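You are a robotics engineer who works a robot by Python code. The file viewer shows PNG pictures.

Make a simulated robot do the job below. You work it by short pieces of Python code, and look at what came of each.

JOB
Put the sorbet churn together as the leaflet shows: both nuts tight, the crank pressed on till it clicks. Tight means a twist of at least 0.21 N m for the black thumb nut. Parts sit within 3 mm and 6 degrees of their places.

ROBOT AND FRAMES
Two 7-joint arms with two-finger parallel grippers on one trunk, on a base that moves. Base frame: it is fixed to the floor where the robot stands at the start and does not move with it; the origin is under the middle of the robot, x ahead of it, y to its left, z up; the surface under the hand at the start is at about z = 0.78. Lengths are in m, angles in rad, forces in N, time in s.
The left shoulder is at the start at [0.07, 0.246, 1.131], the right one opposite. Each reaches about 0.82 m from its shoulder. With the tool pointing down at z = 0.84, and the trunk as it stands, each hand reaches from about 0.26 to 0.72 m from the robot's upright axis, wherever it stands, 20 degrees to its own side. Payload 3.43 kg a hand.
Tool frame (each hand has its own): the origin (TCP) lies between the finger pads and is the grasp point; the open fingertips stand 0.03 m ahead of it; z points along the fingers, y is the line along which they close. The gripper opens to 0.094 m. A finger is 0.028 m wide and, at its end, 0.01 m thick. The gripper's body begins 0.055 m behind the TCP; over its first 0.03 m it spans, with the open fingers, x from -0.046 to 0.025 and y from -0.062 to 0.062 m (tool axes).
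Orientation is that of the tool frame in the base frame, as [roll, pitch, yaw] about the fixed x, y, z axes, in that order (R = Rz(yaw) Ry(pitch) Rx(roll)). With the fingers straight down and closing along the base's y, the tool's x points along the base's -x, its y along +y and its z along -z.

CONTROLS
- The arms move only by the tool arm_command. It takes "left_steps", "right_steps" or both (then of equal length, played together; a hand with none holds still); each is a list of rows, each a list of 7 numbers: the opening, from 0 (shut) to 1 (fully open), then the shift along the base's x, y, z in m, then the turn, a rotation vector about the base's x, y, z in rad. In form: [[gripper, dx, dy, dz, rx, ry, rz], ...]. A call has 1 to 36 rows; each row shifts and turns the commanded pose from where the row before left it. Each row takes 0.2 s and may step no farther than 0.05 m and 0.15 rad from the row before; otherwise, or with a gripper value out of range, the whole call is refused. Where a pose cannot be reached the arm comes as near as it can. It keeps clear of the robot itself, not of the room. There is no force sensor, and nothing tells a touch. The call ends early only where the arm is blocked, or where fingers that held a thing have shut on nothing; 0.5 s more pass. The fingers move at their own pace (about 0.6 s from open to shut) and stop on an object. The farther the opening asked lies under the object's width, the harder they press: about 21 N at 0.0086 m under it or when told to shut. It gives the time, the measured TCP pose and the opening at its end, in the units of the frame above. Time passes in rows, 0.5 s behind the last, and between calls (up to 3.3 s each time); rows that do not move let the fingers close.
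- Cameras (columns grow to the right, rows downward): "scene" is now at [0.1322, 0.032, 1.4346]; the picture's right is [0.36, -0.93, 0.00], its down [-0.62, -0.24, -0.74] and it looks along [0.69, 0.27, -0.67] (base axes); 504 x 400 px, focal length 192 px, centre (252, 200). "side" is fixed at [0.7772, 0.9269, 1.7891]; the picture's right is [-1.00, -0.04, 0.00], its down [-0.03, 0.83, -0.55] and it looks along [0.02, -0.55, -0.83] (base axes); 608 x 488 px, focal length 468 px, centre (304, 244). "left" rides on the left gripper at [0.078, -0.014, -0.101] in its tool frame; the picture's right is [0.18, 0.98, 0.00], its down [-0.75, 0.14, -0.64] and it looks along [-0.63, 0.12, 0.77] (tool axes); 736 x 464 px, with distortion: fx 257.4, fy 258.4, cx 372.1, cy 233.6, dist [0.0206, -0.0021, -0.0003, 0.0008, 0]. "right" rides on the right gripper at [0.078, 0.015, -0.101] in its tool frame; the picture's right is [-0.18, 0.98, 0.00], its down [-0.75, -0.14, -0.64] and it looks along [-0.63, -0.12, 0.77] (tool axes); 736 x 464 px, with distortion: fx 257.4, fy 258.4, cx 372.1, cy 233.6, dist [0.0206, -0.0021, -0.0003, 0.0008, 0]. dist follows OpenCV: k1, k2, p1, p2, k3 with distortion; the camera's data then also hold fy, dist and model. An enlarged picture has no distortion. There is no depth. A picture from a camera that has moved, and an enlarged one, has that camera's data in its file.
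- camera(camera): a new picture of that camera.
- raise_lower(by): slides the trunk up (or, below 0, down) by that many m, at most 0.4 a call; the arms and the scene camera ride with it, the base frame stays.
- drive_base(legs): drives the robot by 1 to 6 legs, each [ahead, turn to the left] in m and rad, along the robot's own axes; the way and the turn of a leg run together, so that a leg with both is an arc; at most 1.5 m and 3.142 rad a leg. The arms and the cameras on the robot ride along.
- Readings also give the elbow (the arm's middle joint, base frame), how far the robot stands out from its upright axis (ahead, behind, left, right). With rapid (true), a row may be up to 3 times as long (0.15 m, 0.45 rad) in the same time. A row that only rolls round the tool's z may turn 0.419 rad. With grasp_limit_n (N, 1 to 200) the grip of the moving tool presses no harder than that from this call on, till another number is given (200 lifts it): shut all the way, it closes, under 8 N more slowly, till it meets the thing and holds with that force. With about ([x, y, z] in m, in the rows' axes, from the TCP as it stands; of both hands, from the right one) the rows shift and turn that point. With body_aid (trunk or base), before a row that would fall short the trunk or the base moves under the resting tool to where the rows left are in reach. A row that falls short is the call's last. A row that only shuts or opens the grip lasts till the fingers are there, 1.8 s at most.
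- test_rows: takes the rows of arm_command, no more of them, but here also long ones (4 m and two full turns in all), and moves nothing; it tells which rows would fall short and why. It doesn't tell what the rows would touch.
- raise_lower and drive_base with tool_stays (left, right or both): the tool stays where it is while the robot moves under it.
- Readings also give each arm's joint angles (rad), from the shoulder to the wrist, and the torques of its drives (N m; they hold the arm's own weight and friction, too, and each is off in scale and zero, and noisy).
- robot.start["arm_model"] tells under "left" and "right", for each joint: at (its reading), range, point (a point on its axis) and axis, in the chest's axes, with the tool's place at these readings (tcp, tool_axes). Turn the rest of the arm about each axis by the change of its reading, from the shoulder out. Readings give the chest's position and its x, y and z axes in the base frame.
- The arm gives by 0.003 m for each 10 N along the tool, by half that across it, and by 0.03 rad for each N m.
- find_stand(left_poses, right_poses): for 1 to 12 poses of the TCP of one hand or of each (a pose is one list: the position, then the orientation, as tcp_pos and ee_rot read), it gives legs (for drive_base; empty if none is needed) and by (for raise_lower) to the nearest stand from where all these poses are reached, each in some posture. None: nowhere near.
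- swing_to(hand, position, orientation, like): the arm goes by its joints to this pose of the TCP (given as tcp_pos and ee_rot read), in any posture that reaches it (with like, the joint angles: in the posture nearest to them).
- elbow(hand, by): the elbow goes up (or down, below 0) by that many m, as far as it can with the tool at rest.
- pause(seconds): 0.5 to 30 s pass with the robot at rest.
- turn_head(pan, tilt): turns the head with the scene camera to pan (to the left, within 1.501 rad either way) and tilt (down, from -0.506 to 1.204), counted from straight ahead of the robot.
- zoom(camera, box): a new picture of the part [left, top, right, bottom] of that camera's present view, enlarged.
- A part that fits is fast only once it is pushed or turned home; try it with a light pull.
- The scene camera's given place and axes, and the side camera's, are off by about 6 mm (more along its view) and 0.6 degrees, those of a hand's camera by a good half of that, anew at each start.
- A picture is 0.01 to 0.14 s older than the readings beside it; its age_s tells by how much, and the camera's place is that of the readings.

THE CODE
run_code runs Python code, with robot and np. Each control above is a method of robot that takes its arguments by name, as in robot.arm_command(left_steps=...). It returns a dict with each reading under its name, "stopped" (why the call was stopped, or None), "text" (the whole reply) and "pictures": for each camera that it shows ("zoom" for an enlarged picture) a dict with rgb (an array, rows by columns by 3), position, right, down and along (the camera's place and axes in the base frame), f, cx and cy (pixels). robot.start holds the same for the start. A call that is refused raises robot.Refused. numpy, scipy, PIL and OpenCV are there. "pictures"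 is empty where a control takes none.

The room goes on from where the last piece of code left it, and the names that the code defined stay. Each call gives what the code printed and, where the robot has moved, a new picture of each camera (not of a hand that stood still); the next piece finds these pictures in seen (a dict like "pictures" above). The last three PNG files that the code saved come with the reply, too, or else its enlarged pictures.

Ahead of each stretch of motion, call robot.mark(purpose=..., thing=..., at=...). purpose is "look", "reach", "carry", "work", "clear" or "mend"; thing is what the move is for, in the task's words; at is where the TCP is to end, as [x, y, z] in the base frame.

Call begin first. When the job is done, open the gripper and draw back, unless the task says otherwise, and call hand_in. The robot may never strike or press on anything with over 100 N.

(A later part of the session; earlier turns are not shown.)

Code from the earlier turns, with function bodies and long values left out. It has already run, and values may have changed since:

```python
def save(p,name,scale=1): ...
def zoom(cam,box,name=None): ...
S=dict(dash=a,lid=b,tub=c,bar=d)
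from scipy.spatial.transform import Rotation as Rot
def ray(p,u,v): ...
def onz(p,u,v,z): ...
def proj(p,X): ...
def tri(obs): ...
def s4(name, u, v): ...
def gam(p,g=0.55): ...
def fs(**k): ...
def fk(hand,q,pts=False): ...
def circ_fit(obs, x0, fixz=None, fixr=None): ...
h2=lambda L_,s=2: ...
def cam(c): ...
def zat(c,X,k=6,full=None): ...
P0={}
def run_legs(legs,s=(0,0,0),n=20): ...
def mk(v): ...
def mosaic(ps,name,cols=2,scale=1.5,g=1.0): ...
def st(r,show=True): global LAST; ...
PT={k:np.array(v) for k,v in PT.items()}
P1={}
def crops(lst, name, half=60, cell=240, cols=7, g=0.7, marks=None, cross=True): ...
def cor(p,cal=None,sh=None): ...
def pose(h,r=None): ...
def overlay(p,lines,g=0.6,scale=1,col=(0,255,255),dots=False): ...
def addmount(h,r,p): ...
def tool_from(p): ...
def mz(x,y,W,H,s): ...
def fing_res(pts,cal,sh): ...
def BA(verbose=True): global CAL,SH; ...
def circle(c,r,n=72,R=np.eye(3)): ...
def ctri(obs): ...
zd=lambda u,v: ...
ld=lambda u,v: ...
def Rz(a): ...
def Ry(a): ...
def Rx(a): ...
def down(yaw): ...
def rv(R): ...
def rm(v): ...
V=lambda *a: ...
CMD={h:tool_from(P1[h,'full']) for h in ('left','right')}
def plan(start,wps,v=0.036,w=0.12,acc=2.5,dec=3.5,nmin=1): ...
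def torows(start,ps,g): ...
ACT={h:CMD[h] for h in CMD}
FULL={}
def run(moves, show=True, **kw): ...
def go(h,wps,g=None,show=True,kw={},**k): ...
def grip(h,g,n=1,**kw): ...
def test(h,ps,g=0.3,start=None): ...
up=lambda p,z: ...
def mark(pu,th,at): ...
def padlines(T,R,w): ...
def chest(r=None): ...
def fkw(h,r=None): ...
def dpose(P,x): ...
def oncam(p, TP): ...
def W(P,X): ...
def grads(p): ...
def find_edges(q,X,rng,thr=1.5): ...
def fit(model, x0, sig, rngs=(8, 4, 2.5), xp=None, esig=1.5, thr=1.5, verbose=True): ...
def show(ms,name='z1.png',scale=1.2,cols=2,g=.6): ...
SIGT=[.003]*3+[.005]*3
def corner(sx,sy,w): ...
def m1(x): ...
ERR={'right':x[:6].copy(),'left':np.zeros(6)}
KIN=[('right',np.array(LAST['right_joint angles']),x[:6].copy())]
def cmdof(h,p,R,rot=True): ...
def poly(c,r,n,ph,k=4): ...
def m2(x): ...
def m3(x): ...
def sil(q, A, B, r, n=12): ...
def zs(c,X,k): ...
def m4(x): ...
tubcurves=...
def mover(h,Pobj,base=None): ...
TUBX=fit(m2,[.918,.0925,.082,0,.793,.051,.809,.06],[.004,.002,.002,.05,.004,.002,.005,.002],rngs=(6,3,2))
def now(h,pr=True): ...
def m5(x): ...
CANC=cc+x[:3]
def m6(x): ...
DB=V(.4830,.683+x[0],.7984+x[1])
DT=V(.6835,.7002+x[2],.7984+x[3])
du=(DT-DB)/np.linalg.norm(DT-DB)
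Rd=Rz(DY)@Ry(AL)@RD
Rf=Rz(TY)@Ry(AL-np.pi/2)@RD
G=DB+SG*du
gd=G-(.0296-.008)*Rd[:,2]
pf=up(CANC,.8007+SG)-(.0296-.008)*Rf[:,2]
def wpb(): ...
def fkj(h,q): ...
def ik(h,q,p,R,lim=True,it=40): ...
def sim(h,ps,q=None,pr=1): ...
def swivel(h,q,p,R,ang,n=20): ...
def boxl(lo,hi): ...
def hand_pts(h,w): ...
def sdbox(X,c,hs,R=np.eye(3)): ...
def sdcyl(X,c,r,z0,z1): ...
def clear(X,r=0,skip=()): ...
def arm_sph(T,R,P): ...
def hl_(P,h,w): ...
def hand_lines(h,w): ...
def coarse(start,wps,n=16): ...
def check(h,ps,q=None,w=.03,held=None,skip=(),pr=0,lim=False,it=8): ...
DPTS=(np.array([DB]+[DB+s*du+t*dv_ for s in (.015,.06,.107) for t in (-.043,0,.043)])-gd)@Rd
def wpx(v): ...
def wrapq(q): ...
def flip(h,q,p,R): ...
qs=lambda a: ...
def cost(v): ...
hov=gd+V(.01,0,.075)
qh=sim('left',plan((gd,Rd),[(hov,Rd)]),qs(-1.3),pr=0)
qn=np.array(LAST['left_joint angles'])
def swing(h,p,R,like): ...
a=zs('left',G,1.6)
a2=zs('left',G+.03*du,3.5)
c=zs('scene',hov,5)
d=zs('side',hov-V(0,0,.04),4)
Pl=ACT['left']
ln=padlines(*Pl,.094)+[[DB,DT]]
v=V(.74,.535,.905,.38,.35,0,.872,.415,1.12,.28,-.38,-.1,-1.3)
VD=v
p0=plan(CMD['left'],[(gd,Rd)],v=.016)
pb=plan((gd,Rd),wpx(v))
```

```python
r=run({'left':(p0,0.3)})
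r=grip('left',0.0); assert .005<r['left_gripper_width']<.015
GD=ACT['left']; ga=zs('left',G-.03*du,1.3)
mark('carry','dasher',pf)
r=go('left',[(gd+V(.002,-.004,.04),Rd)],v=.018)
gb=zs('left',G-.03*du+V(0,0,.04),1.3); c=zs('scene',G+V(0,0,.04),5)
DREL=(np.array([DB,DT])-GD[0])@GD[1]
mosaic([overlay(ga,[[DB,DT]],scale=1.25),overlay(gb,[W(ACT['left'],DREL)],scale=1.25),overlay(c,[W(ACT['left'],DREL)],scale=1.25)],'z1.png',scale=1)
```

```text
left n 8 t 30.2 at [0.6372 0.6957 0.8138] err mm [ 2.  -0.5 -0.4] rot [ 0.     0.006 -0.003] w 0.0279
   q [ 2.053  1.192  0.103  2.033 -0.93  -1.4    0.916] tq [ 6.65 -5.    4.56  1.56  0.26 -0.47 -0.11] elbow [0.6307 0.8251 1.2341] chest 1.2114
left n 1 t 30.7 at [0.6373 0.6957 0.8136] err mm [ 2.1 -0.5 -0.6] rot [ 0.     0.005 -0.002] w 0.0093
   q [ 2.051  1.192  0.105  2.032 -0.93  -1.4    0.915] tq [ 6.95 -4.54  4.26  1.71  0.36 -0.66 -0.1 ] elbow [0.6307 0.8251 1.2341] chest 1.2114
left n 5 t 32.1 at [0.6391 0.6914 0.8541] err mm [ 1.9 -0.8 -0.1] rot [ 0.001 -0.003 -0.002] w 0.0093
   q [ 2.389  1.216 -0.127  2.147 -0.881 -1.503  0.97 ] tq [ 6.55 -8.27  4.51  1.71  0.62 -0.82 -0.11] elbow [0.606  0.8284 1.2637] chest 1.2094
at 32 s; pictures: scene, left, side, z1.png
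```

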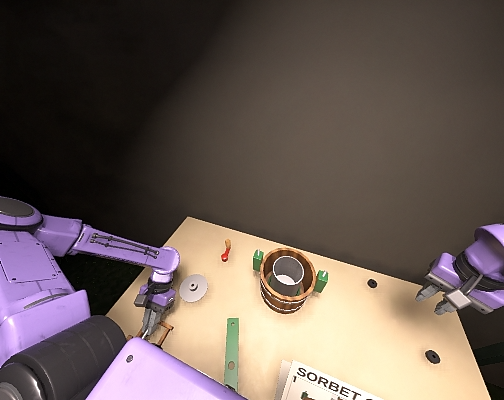

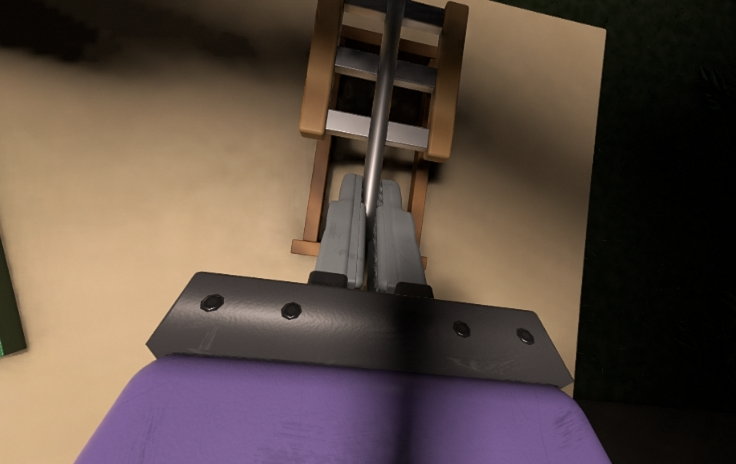

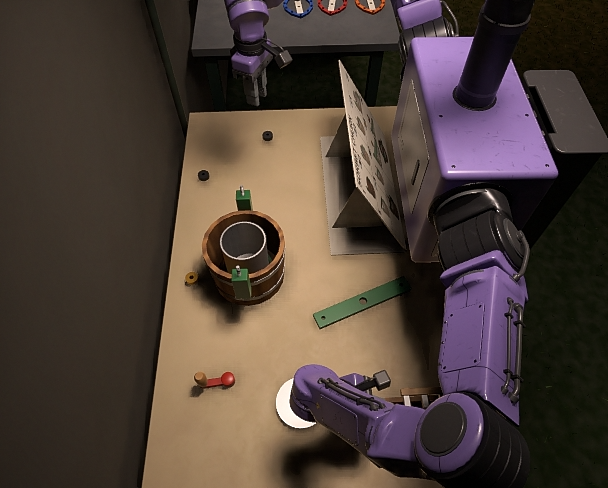

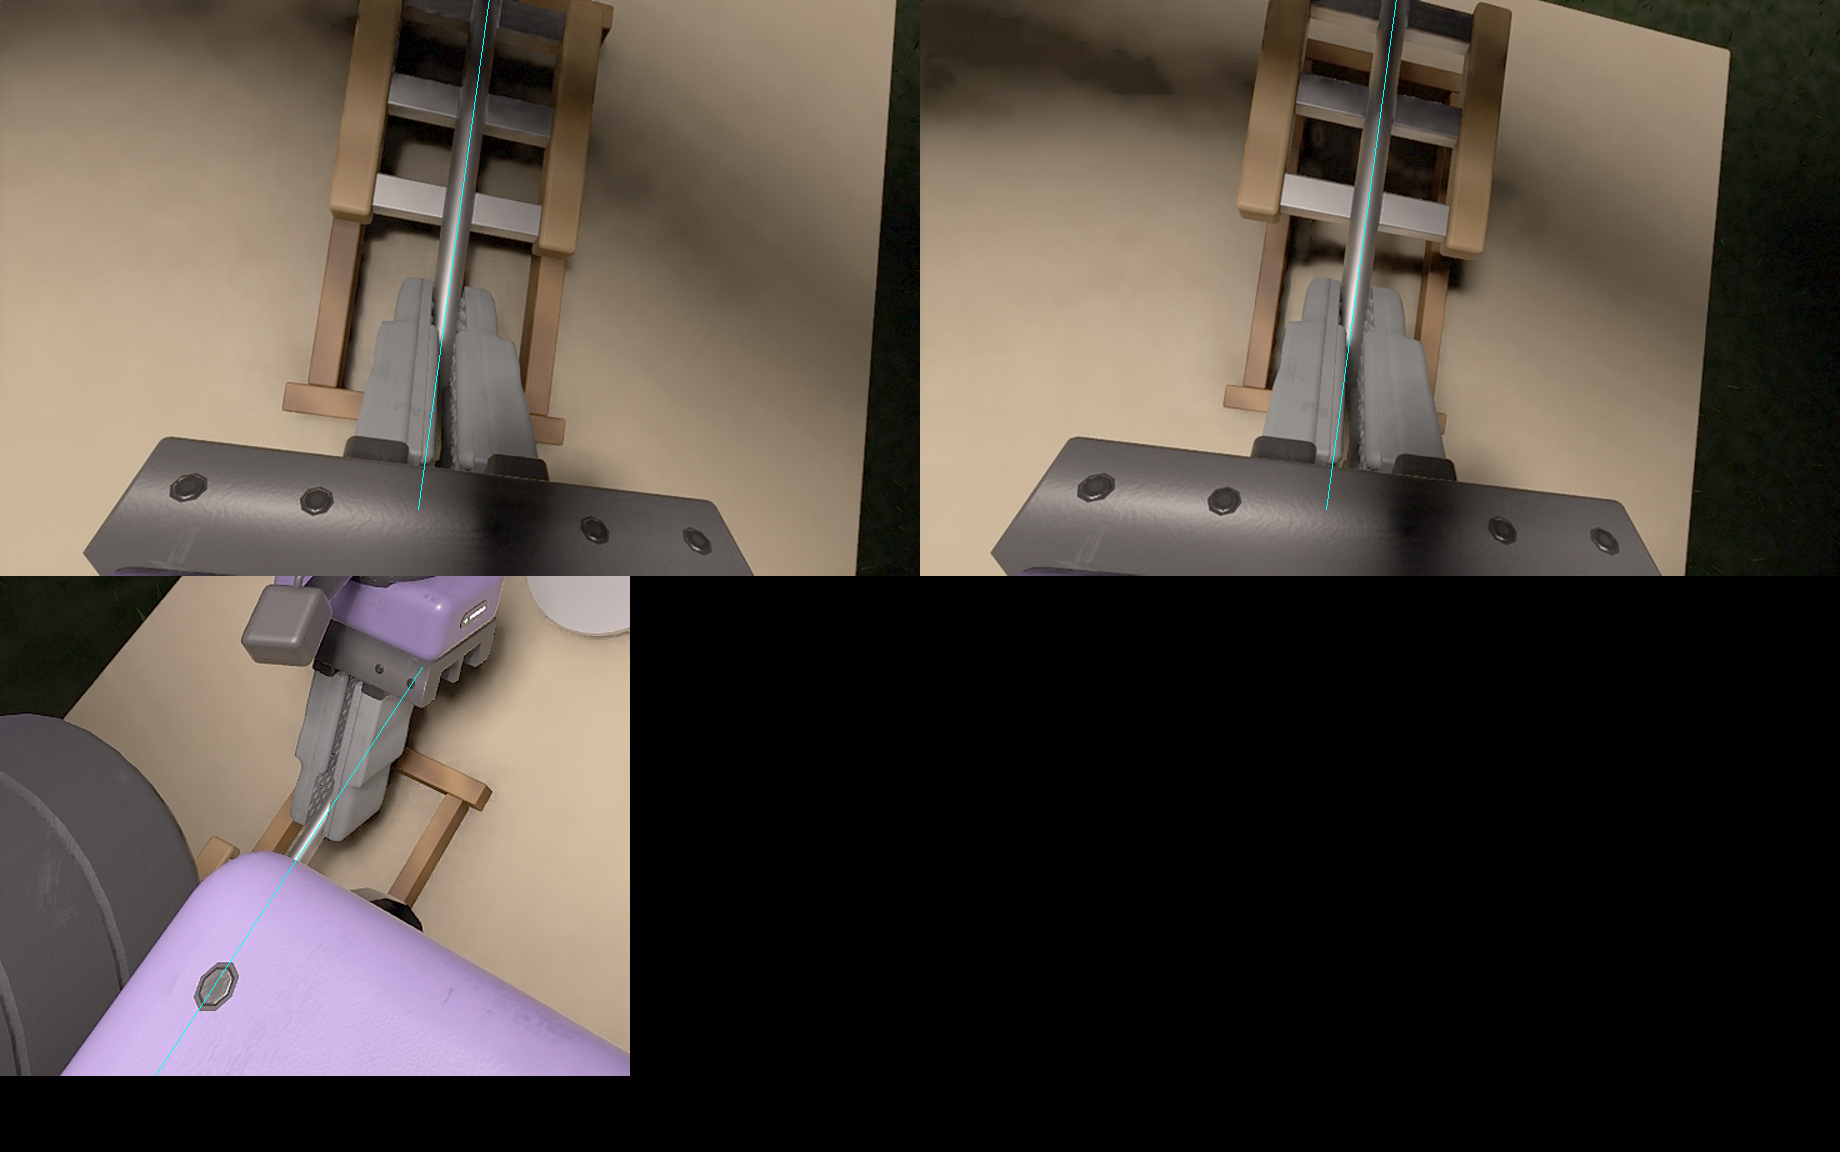

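```python
wp=wpx(VD); wp[0]=(gd+V(.008,-.012,.075),Rd)
pb=plan(CMD['left'],wp)
r=run({'left':(pb,0.0)})
X=up(CANC,1.04)
a=zs('left',X,1.3); c=zs('scene',X,4); d=zs('side',X,4)
ln=[W(ACT['left'],DREL),circle(CANC,.0498)]
mosaic([overlay(p,ln,scale=1.25) for p in (a,c,d)],'z1.png',scale=1)
```

```text
left n 20 t 36.5 at [0.9208 0.3578 1.108 ] err mm [ 3.  -1.7  0. ] rot [ 0.002  0.004 -0.003] w 0.0093
   q [ 2.588  0.215  0.918  2.265 -1.499 -1.168  2.389] tq [10.01  3.73  4.9  -4.43 -0.71 -0.89 -0.04] elbow [0.699  0.6016 1.4475] chest 1.2101
at 36 s; pictures: scene, left, side, z1.png
```

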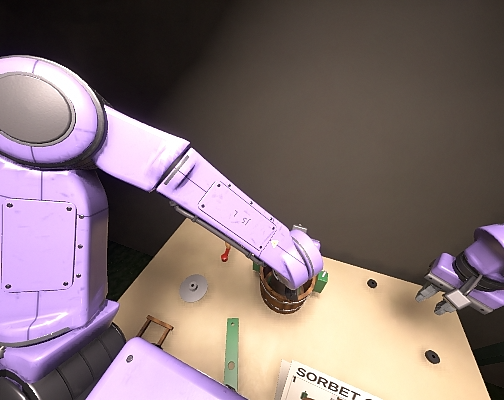

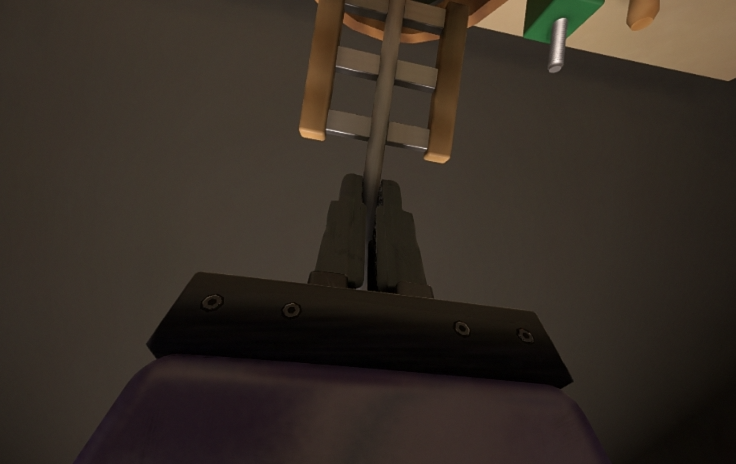

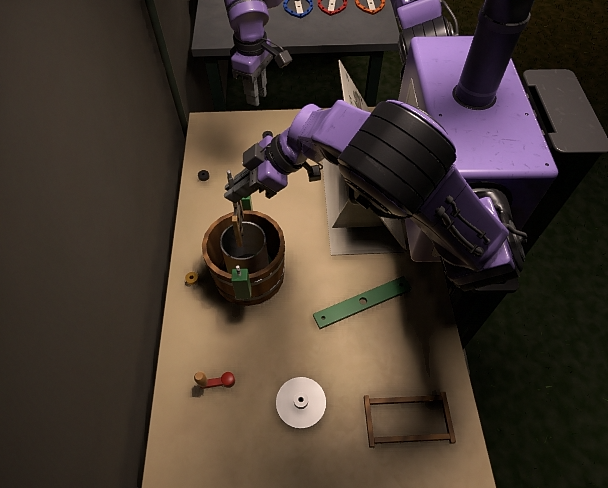

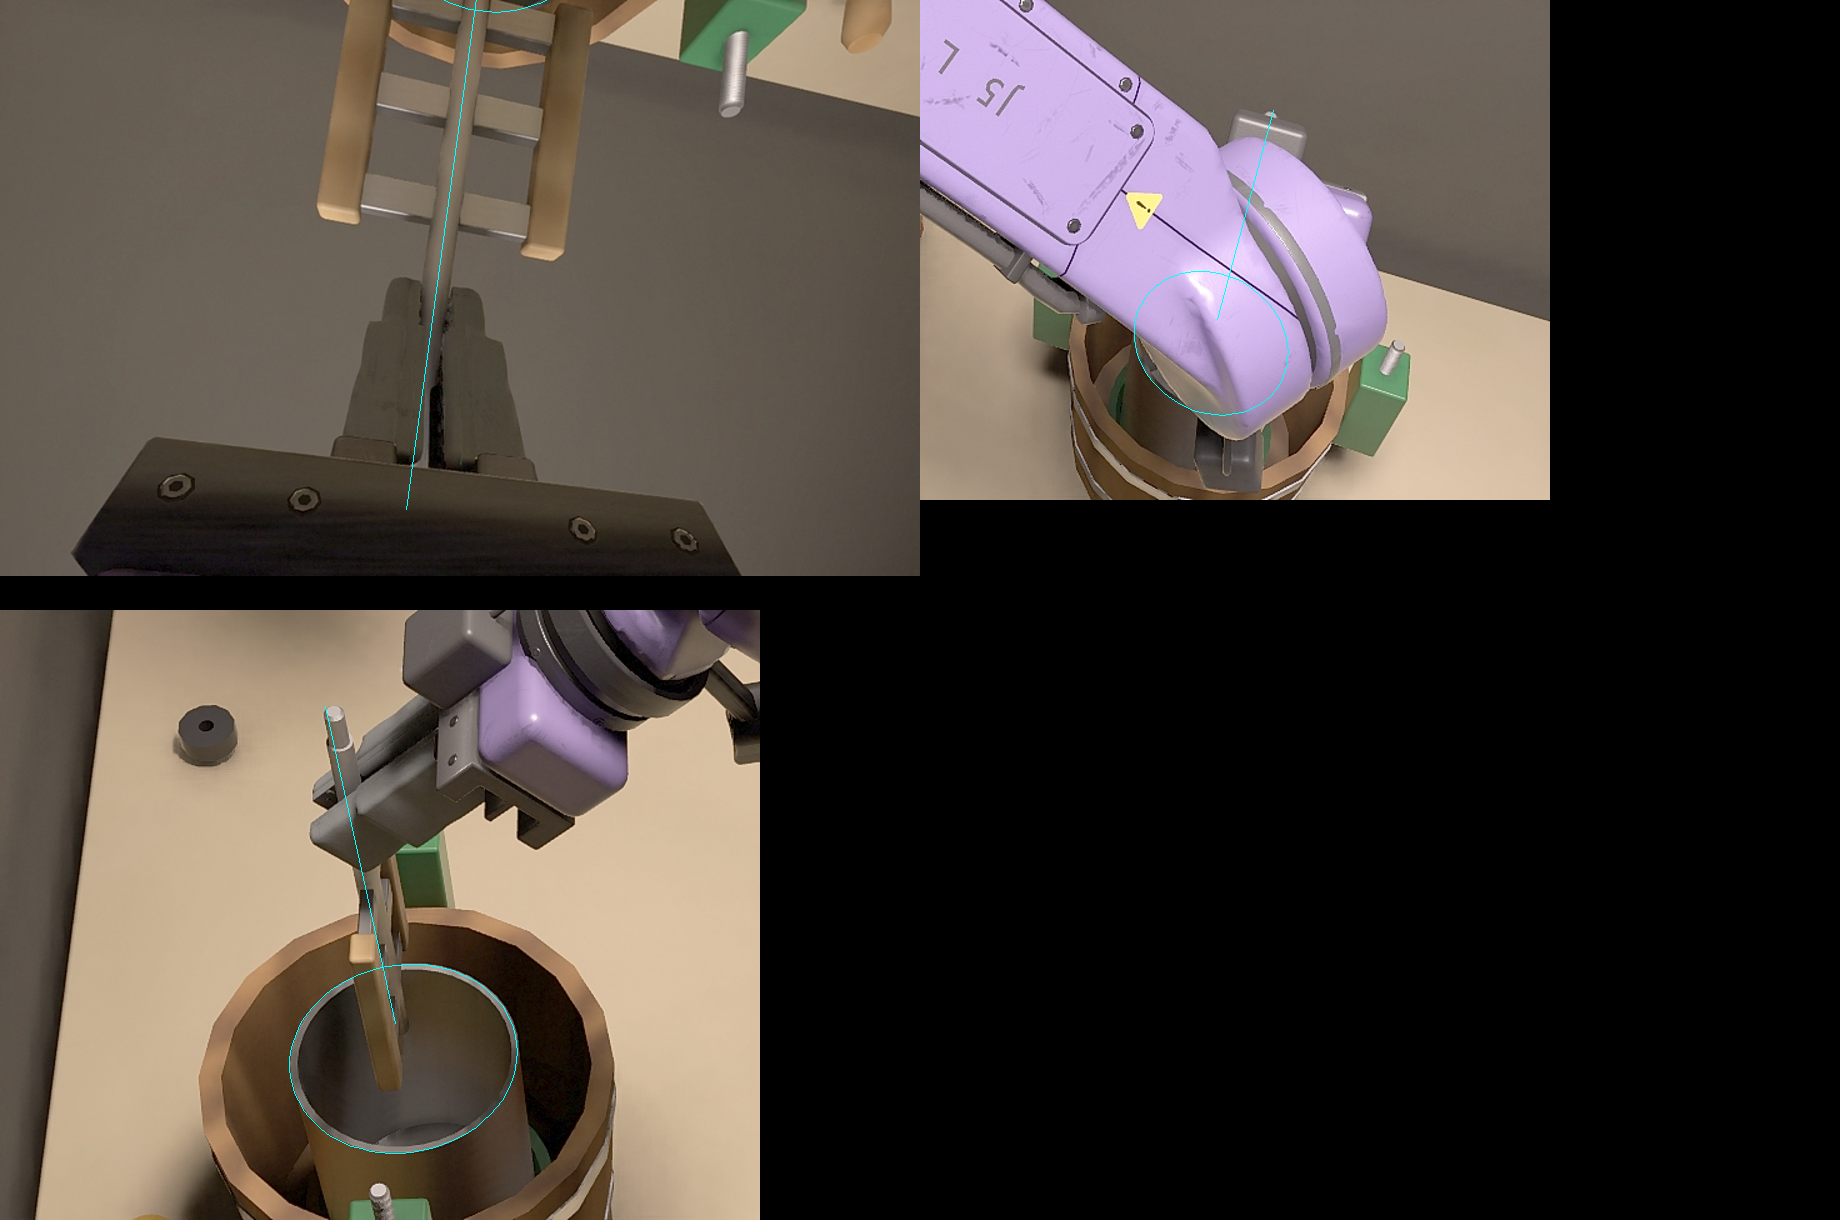

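```python
now('left')
Dw=W(ACT['left'],DREL); D0=Dw[0].copy()
a=zs('left',up(CANC,1.03)+V(0,.03,0),2.2); d1=zs('side',Dw[1]-V(0,0,.04),7); d2=zs('side',Dw[0]+V(0,0,.02),7); c=zs('scene',Dw[1],8)
def studc(q,k): return [(q,circle(PT[k],.0029,16))]+sil(q,PT[k]-[0,0,.003],PT[k]-[0,0,.018],.004,8)
def m7(x):
    TP={'left':dpose(ACT['left'],x)}; qa=oncam(a,TP); P=dpose((D0,np.eye(3)),np.r_[x[6:11],0]); ax=lambda s:W(P,[0,0,s])[0]; q1=cor(d1); q2=cor(d2)
    return sil(qa,ax(.03),ax(.12),.005,24)+studc(qa,'sL')+[(qa,t) for t in tubcurves(TUBX)[:2]]+sil(q1,ax(.186),ax(.198),.004,6)+sil(q1,ax(.158),ax(.182),.005,10)+[(q1,W(P,circle([0,0,.2015],.003,16))),(cor(c),W(P,circle([0,0,.2005],.004,16)))]+sil(q2,ax(.003),ax(.016),.005,6)+[(q2,W(P,circle([0,0,.001],.0048,16))),(q2,circle(CANC,.0498)),(q2,circle(CANC,.0468))]
x=fit(m7,[-.002,0,0,0,0,0,-.003,0,0,0,0],SIGT+[.005]*3+[.05]*2,rngs=(10,6,3,2)); show(m7(x),scale=1.3); print(D0+x[6:9]-CANC)
```

```text
left at [0.9208 0.3578 1.108 ] err mm [ 3.  -1.7  0. ] rot [ 0.002  0.004 -0.003]
x(e-3) [-1.9  1.6 -1.5  1.6  4.7 -2.4 -1.5  2.  -0.6  8.5 -5. ] 
  sd [0.8  0.43 0.42 1.91 2.8  3.91 0.19 0.37 0.42 2.17 1.54]
   left:15/24~0.1 left:21/24~0.2 left:17/17~0.2 left:7/8~0.3 left:5/8~0.5 left:13/80~0.2 left:12/80~0.0 side:0/6~0.0 side:1/6~1.5 side:0/10~0.0 side:7/10~0.2 side:0/17~0.0 scene:7/17~0.3 side:6/6~1.1 side:6/6~0.4 side:5/17~0.3 side:49/73~1.0 side:41/73~0.7
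[-0.0004  0.0009  0.0235]
at 36 s; pictures: z1.png
```

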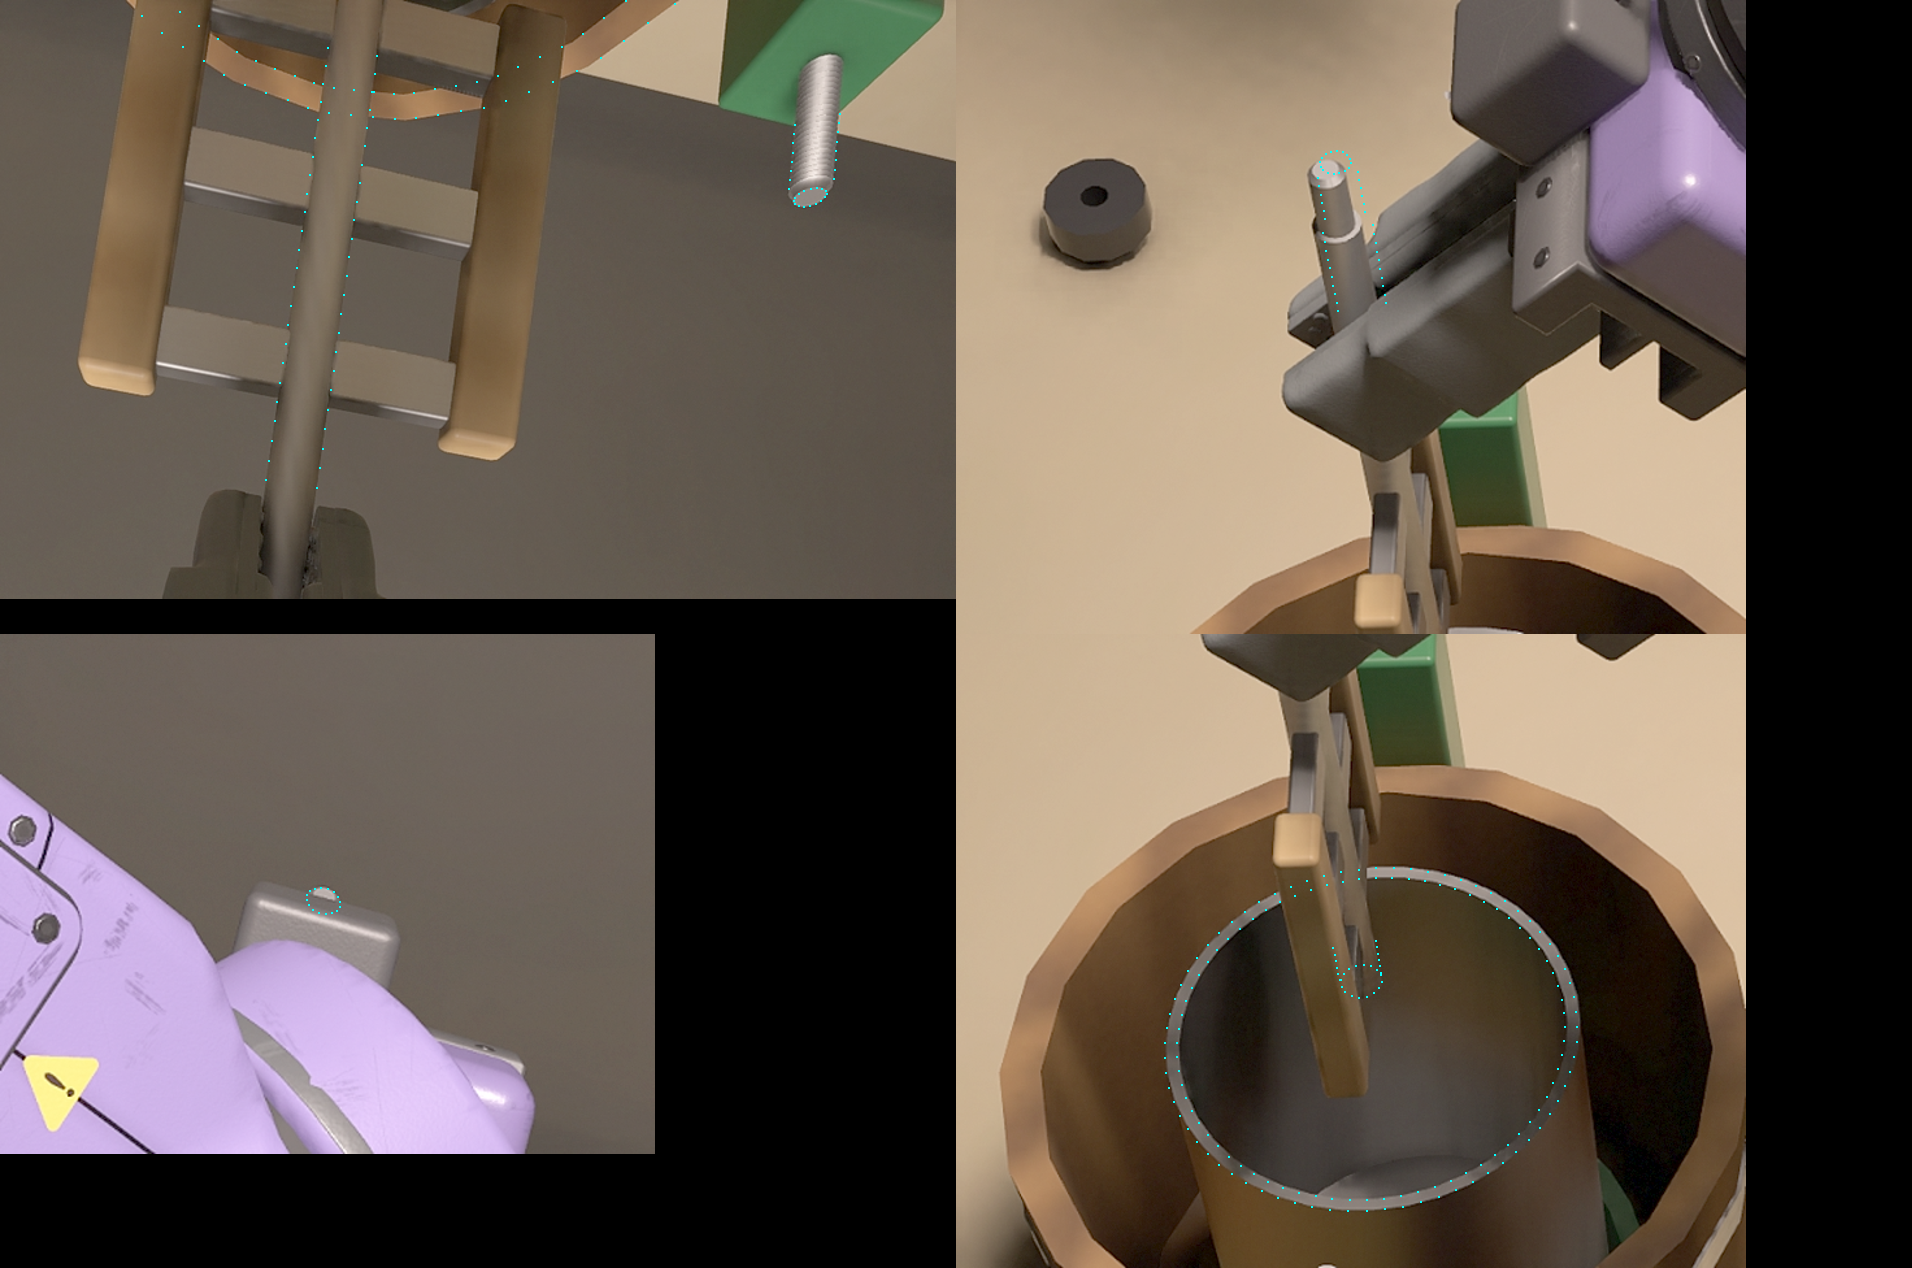

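```python
def m7b(x):
    P=dpose((D0,np.eye(3)),np.r_[x[6:11],0]); return m7(x)+[(cor(d1),W(P,[0,0,.2015]),V([(1326.5-956)/1.3,168/1.3]))]
def fit2(model,x0,sig,xp=None,**k):
    # as fit, but starting with the edges (no points-only stage)
    return fit(model,x0,sig,xp=xp,**k)
x=fit(m7b,[-.002,.0016,-.0015,0,0,0,-.0017,.002,-.0015,0,.005],SIGT+[.005]*3+[.05]*2,rngs=(6,3,2)); show(m7b(x),scale=1.0); print(D0+x[6:9]-CANC)
```

```text
x(e-3) [-2.1  1.1 -1.4  3.2  4.4 -1.3 -1.3  1.9 -2.6  9.4  5. ] 
  sd [0.81 0.48 0.42 1.98 2.81 3.96 0.21 0.39 0.38 2.28 1.32]
   left:18/24~0.4 left:23/24~0.3 left:17/17~0.4 left:7/8~0.2 left:6/8~0.4 left:14/80~0.2 left:12/80~0.0 side:4/6~1.7 side:5/6~0.3 side:7/10~0.9 side:10/10~0.2 side:4/17~0.3 scene:6/17~0.4 side:6/6~0.2 side:6/6~1.2 side:3/17~0.2 side:49/73~1.0 side:41/73~0.7 side:pt[-0.3  0.2]
[-0.0003  0.0008  0.0215]
at 36 s; pictures: z1.png
```

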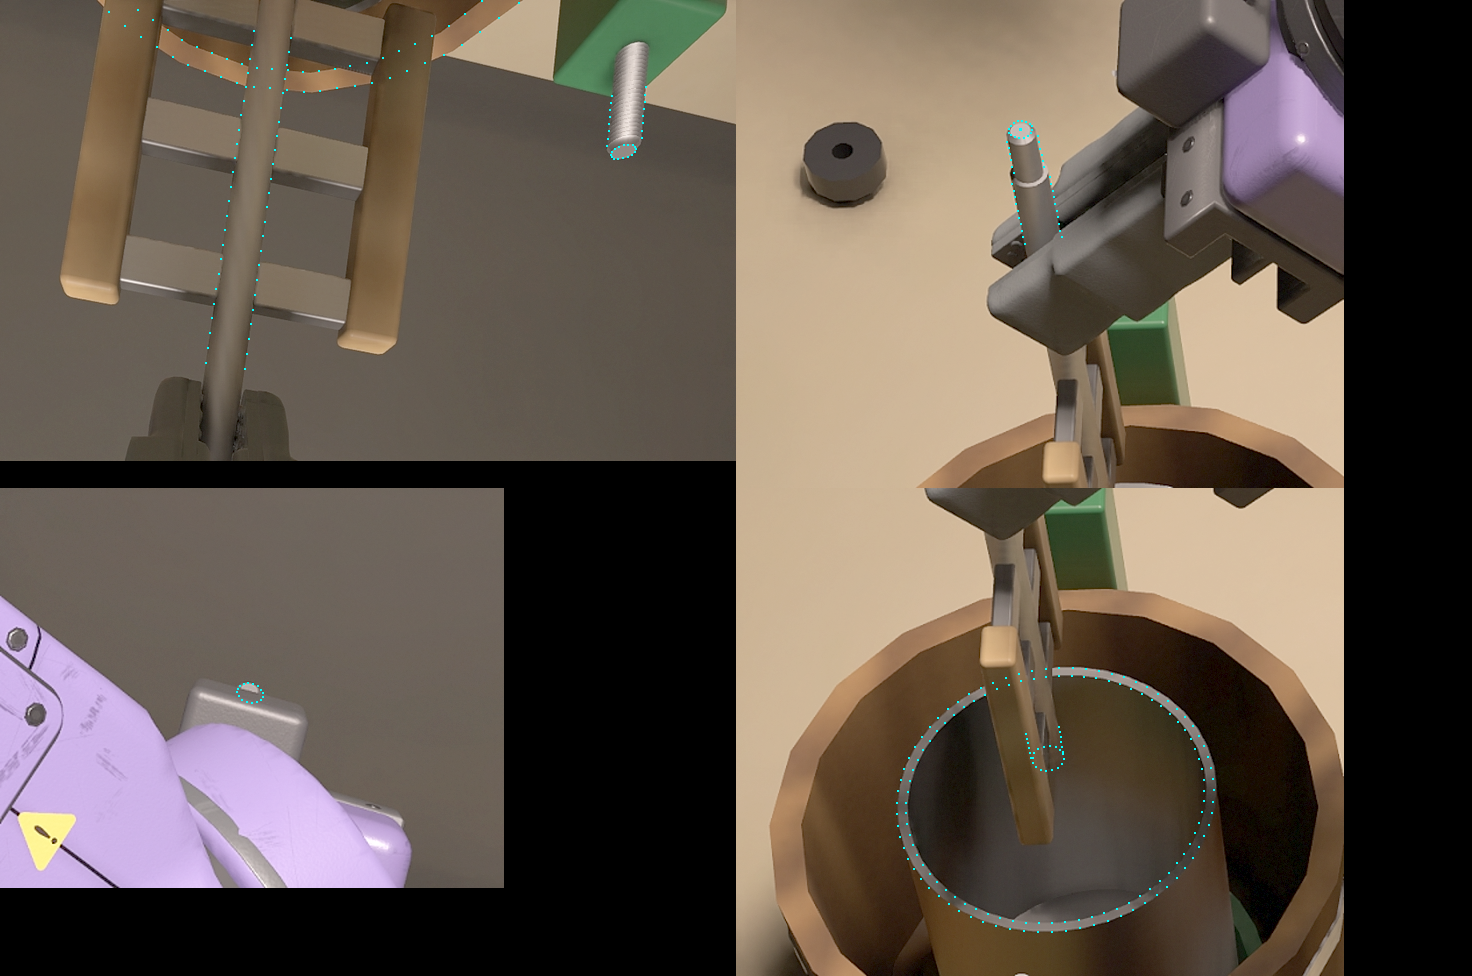

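```python
KIN.append(('left',np.array(LAST['left_joint angles']),x[:6].copy())); ERR['left']=x[:6].copy()
Pd=dpose((D0,np.eye(3)),np.r_[x[6:11],0]); mv=mover('left',Pd)
Ptrue=dpose(ACT['left'],x); DREL=(W(Pd,[[0,0,0],[0,0,.2015]])-Ptrue[0])@Ptrue[1]
mark('carry','dasher',mv(up(CANC,.8005))[0])
r=go('left',[mv(up(CANC,.9)),mv(up(CANC,.8005))],v=.02,dec=7)
Dw=W(dpose(ACT['left'],ERR['left']),DREL); D0=Dw[0].copy(); print(Dw-CANC)
a=zs('left',up(CANC,.95),1.3); d1=zs('side',Dw[1]-V(0,0,.06),7); c=zs('scene',Dw[1],6)
def m8(x):
    TP={'left':dpose(ACT['left'],x)}; qa=oncam(a,TP); P=dpose((D0,np.eye(3)),np.r_[x[6:11],0]); ax=lambda s:W(P,[0,0,s])[0]; q1=cor(d1)
    return studc(qa,'sL')+studc(qa,'sR')+[(qa,t) for t in tubcurves(TUBX)[:2]]+[(qa,circle(CANC,.0498))]+sil(q1,ax(.186),ax(.198),.004,6)+sil(q1,ax(.158),ax(.182),.005,10)+[(q1,W(P,circle([0,0,.2005],.0038,16))),(cor(c),W(P,circle([0,0,.2005],.004,16)))]
x=fit(m8,np.r_[ERR['left'],np.zeros(5)],SIGT+[.002]*3+[.01]*2,rngs=(6,3,2)); show(m8(x),scale=1.3); print(D0+x[6:9]-CANC, W(dpose(ACT['left'],x),DREL))
```

```text
left n 12 t 39.1 at [0.9176 0.3574 0.9585] err mm [ 0.3 -2.7  0.8] rot [ 0.004  0.006 -0.003] w 0.0093
   q [ 2.222 -0.042  0.717  2.189 -1.932 -1.234  2.861] tq [11.83  3.74  4.69 -1.28 -0.42 -0.86  0.02] elbow [0.7771 0.5344 1.3695] chest 1.2118
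[[-0.0031 -0.0007 -0.128 ]
 [-0.0026 -0.0012  0.0735]]
x(e-3) [-0.1  2.  -2.4 -1.1  0.7 -2.  -0.4 -0.5  1.5  1.8  0.3] 
  sd [0.09 0.11 0.08 1.15 1.47 3.07 1.36 1.44 1.22 7.23 7.31]
   left:0/17~0.0 left:6/8~0.2 left:2/8~1.4 left:3/17~0.8 left:0/8~0.0 left:3/8~1.3 left:59/80~0.2 left:59/80~0.2 left:56/73~0.7 side:0/6~0.0 side:2/6~0.8 side:1/10~0.5 side:3/10~1.5 side:0/17~0.0 scene:6/17~1.0
[-0.0035 -0.0012 -0.1265] [[0.933  0.3602 0.8003]
 [0.9327 0.3606 1.0018]]
at 39 s; pictures: scene, left, side, z1.png
```

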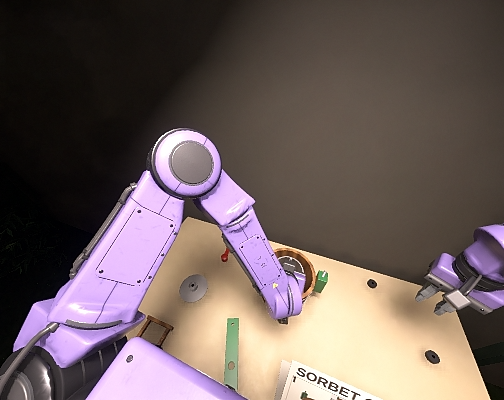

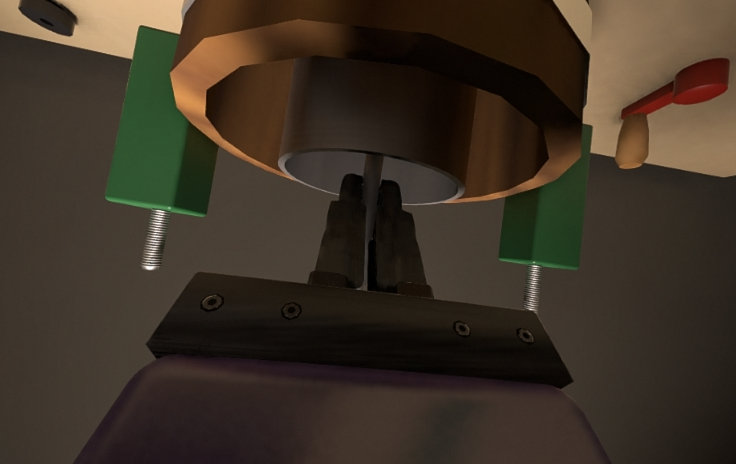

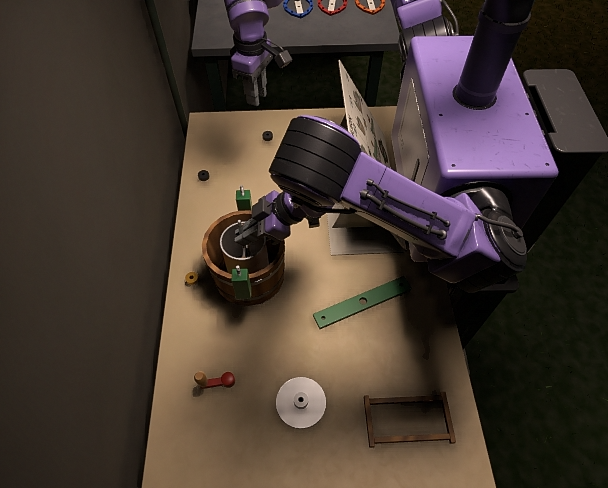

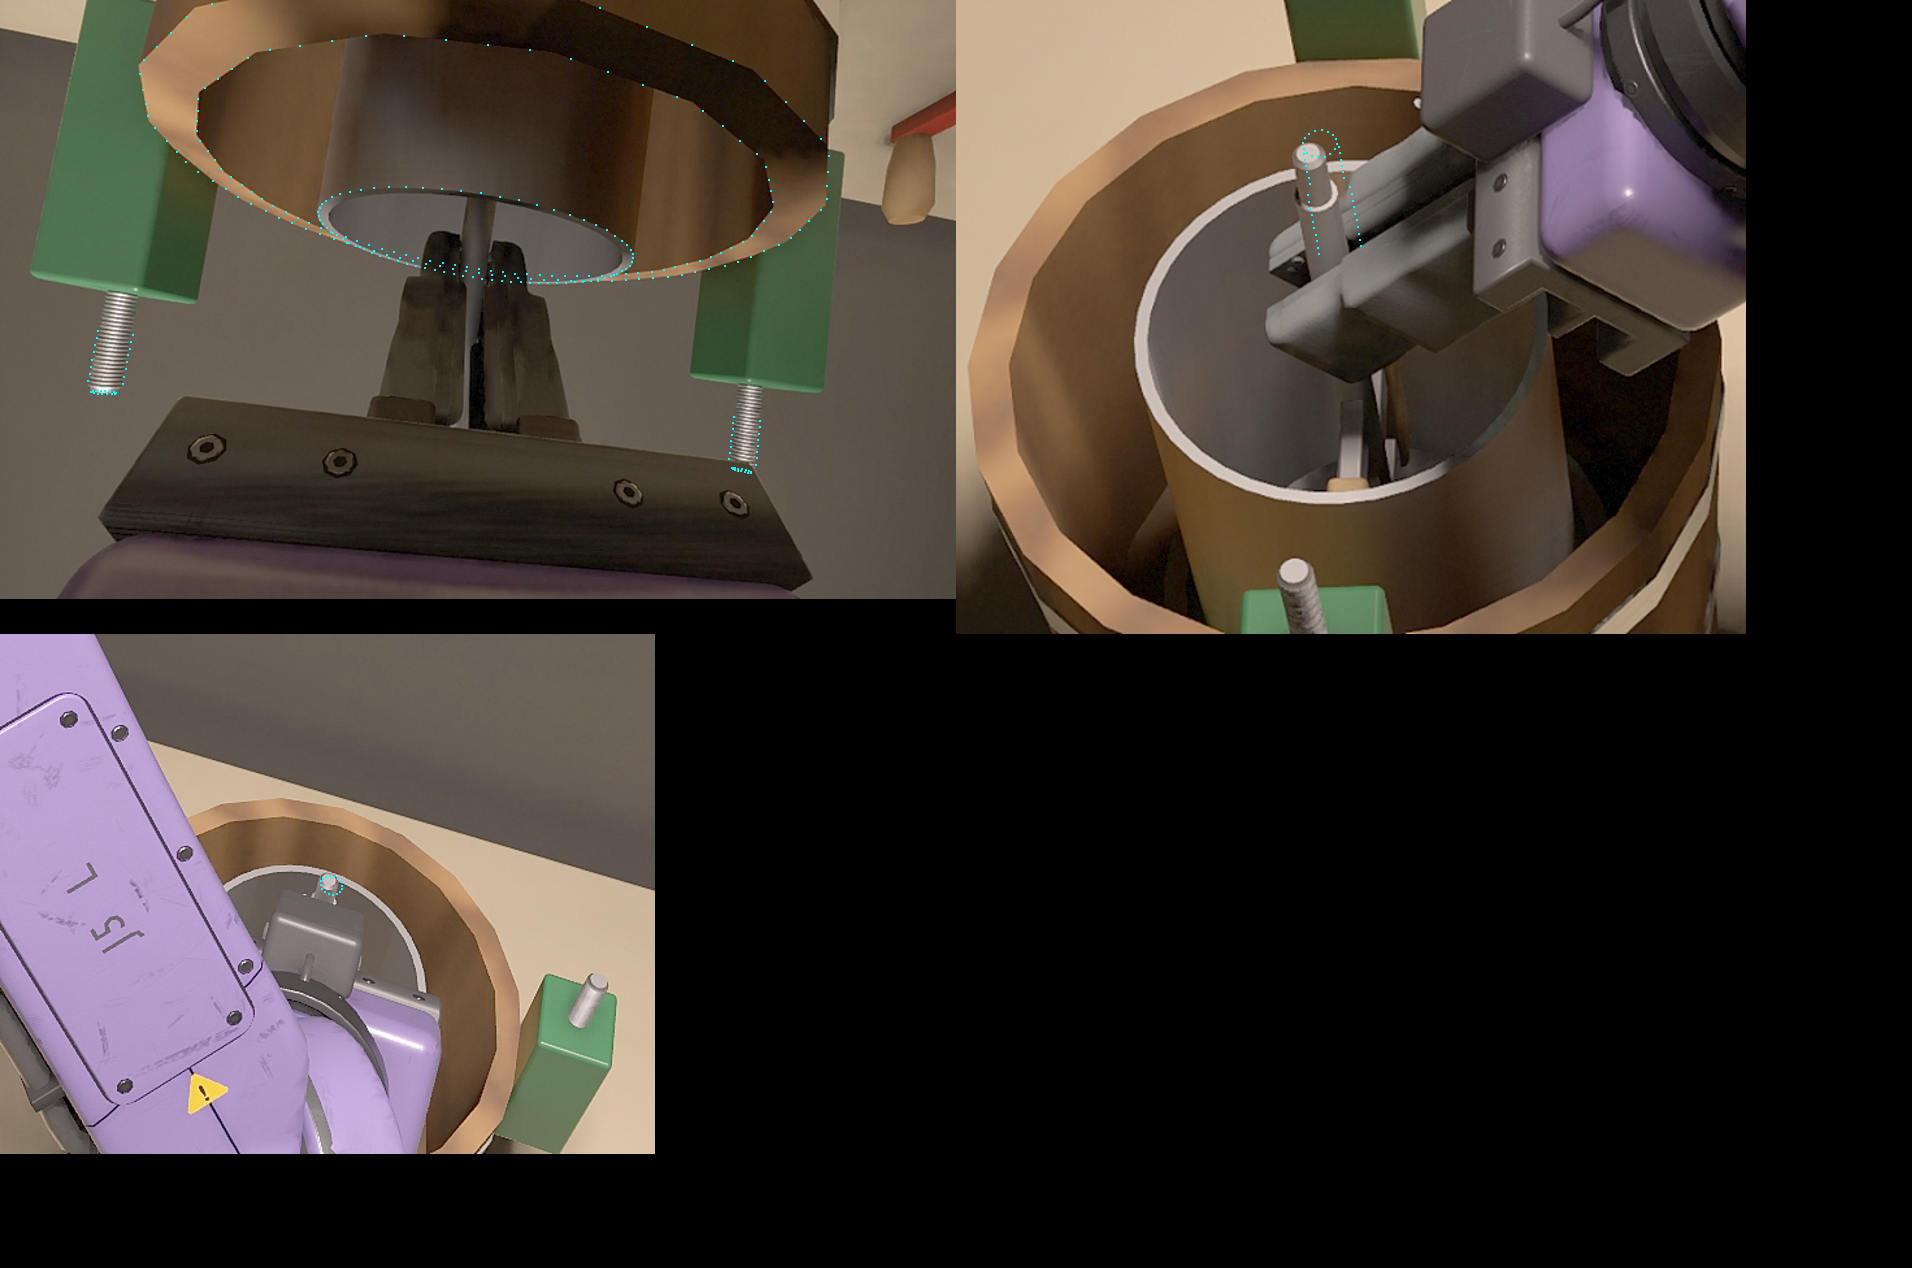

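```python
print(ctri([(d1,(1309-956)/1.3,153/1.3),(c,329/1.3,(881-634)/1.3)]))
KIN.append(('left',np.array(LAST['left_joint angles']),x[:6].copy())); ERR['left']=x[:6].copy()
lp=[cor(P0['side','lid']),cor(P1['scene','lid2']),cor(P0['scene','lid']),cor(S['lid'])]
def lidc(P,v): return [W(P,circle([0,0,0],v[0],24)),W(P,circle([0,0,0],v[1],36)),W(P,circle([0,0,-v[2]],v[1],36)),W(P,circle([0,0,-v[2]],v[3])),W(P,circle([0,0,-v[4]],v[3]))]
def m9(x): return [(p,t) for p in lp for t in lidc((PT['lid']+x[5:8],np.eye(3)),x)]
x=fit(m9,[.0054,.014,.016,.053,.019,0,0,0],[.001,.001,.003,.002,.003,.001,.001,.001],rngs=(5,3,2)); LIDV=x[:5].copy(); LID0=PT['lid']+x[5:8]; show(m9(x),'z2.png',scale=1.4)
mark('clear','dasher',CMD['left'][0]+V(-.03,0,.05))
r=grip('left',0.3,n=2)
d1=zs('side',up(CANC,.95),7); c=zs('scene',up(CANC,.98),7); a=zs('left',up(CANC,.95),3)
mosaic([overlay(p,[[up(CANC,.9),up(CANC,1.002)]]) for p in (d1,c,a)],'z1.png',scale=1,cols=3)
```

```text
(array([0.9325, 0.3606, 1.0015]), [0.0, 0.0])
x(e-3) [ 5.6 14.9 18.  52.  18.   0.   0.2 -0.2] 
  sd [0.08 0.07 0.19 0.03 0.2  0.04 0.04 0.16]
   side:25/25~0.3 side:19/37~0.0 side:19/37~0.0 side:73/73~0.3 side:73/73~0.2 scene:25/25~0.2 scene:25/37~0.3 scene:23/37~0.3 scene:73/73~0.2 scene:73/73~0.2 scene:25/25~0.0 scene:20/37~0.1 scene:20/37~0.1 scene:49/73~0.2 scene:48/73~0.2 scene:25/25~0.3 scene:18/37~0.1 scene:21/37~0.2 scene:54/73~0.2 scene:54/73~0.2
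left n 2 t 39.8 at [0.9174 0.3583 0.9585] err mm [ 0.2 -1.8  0.8] rot [-0.004  0.001 -0.004] w 0.0283
   q [ 2.218 -0.038  0.716  2.192 -1.944 -1.236  2.875] tq [11.14  4.28  4.46 -1.45 -0.31 -0.79 -0.05] elbow [0.777  0.5308 1.3683] chest 1.2118
at 40 s; pictures: scene, left, side, z2.png
```

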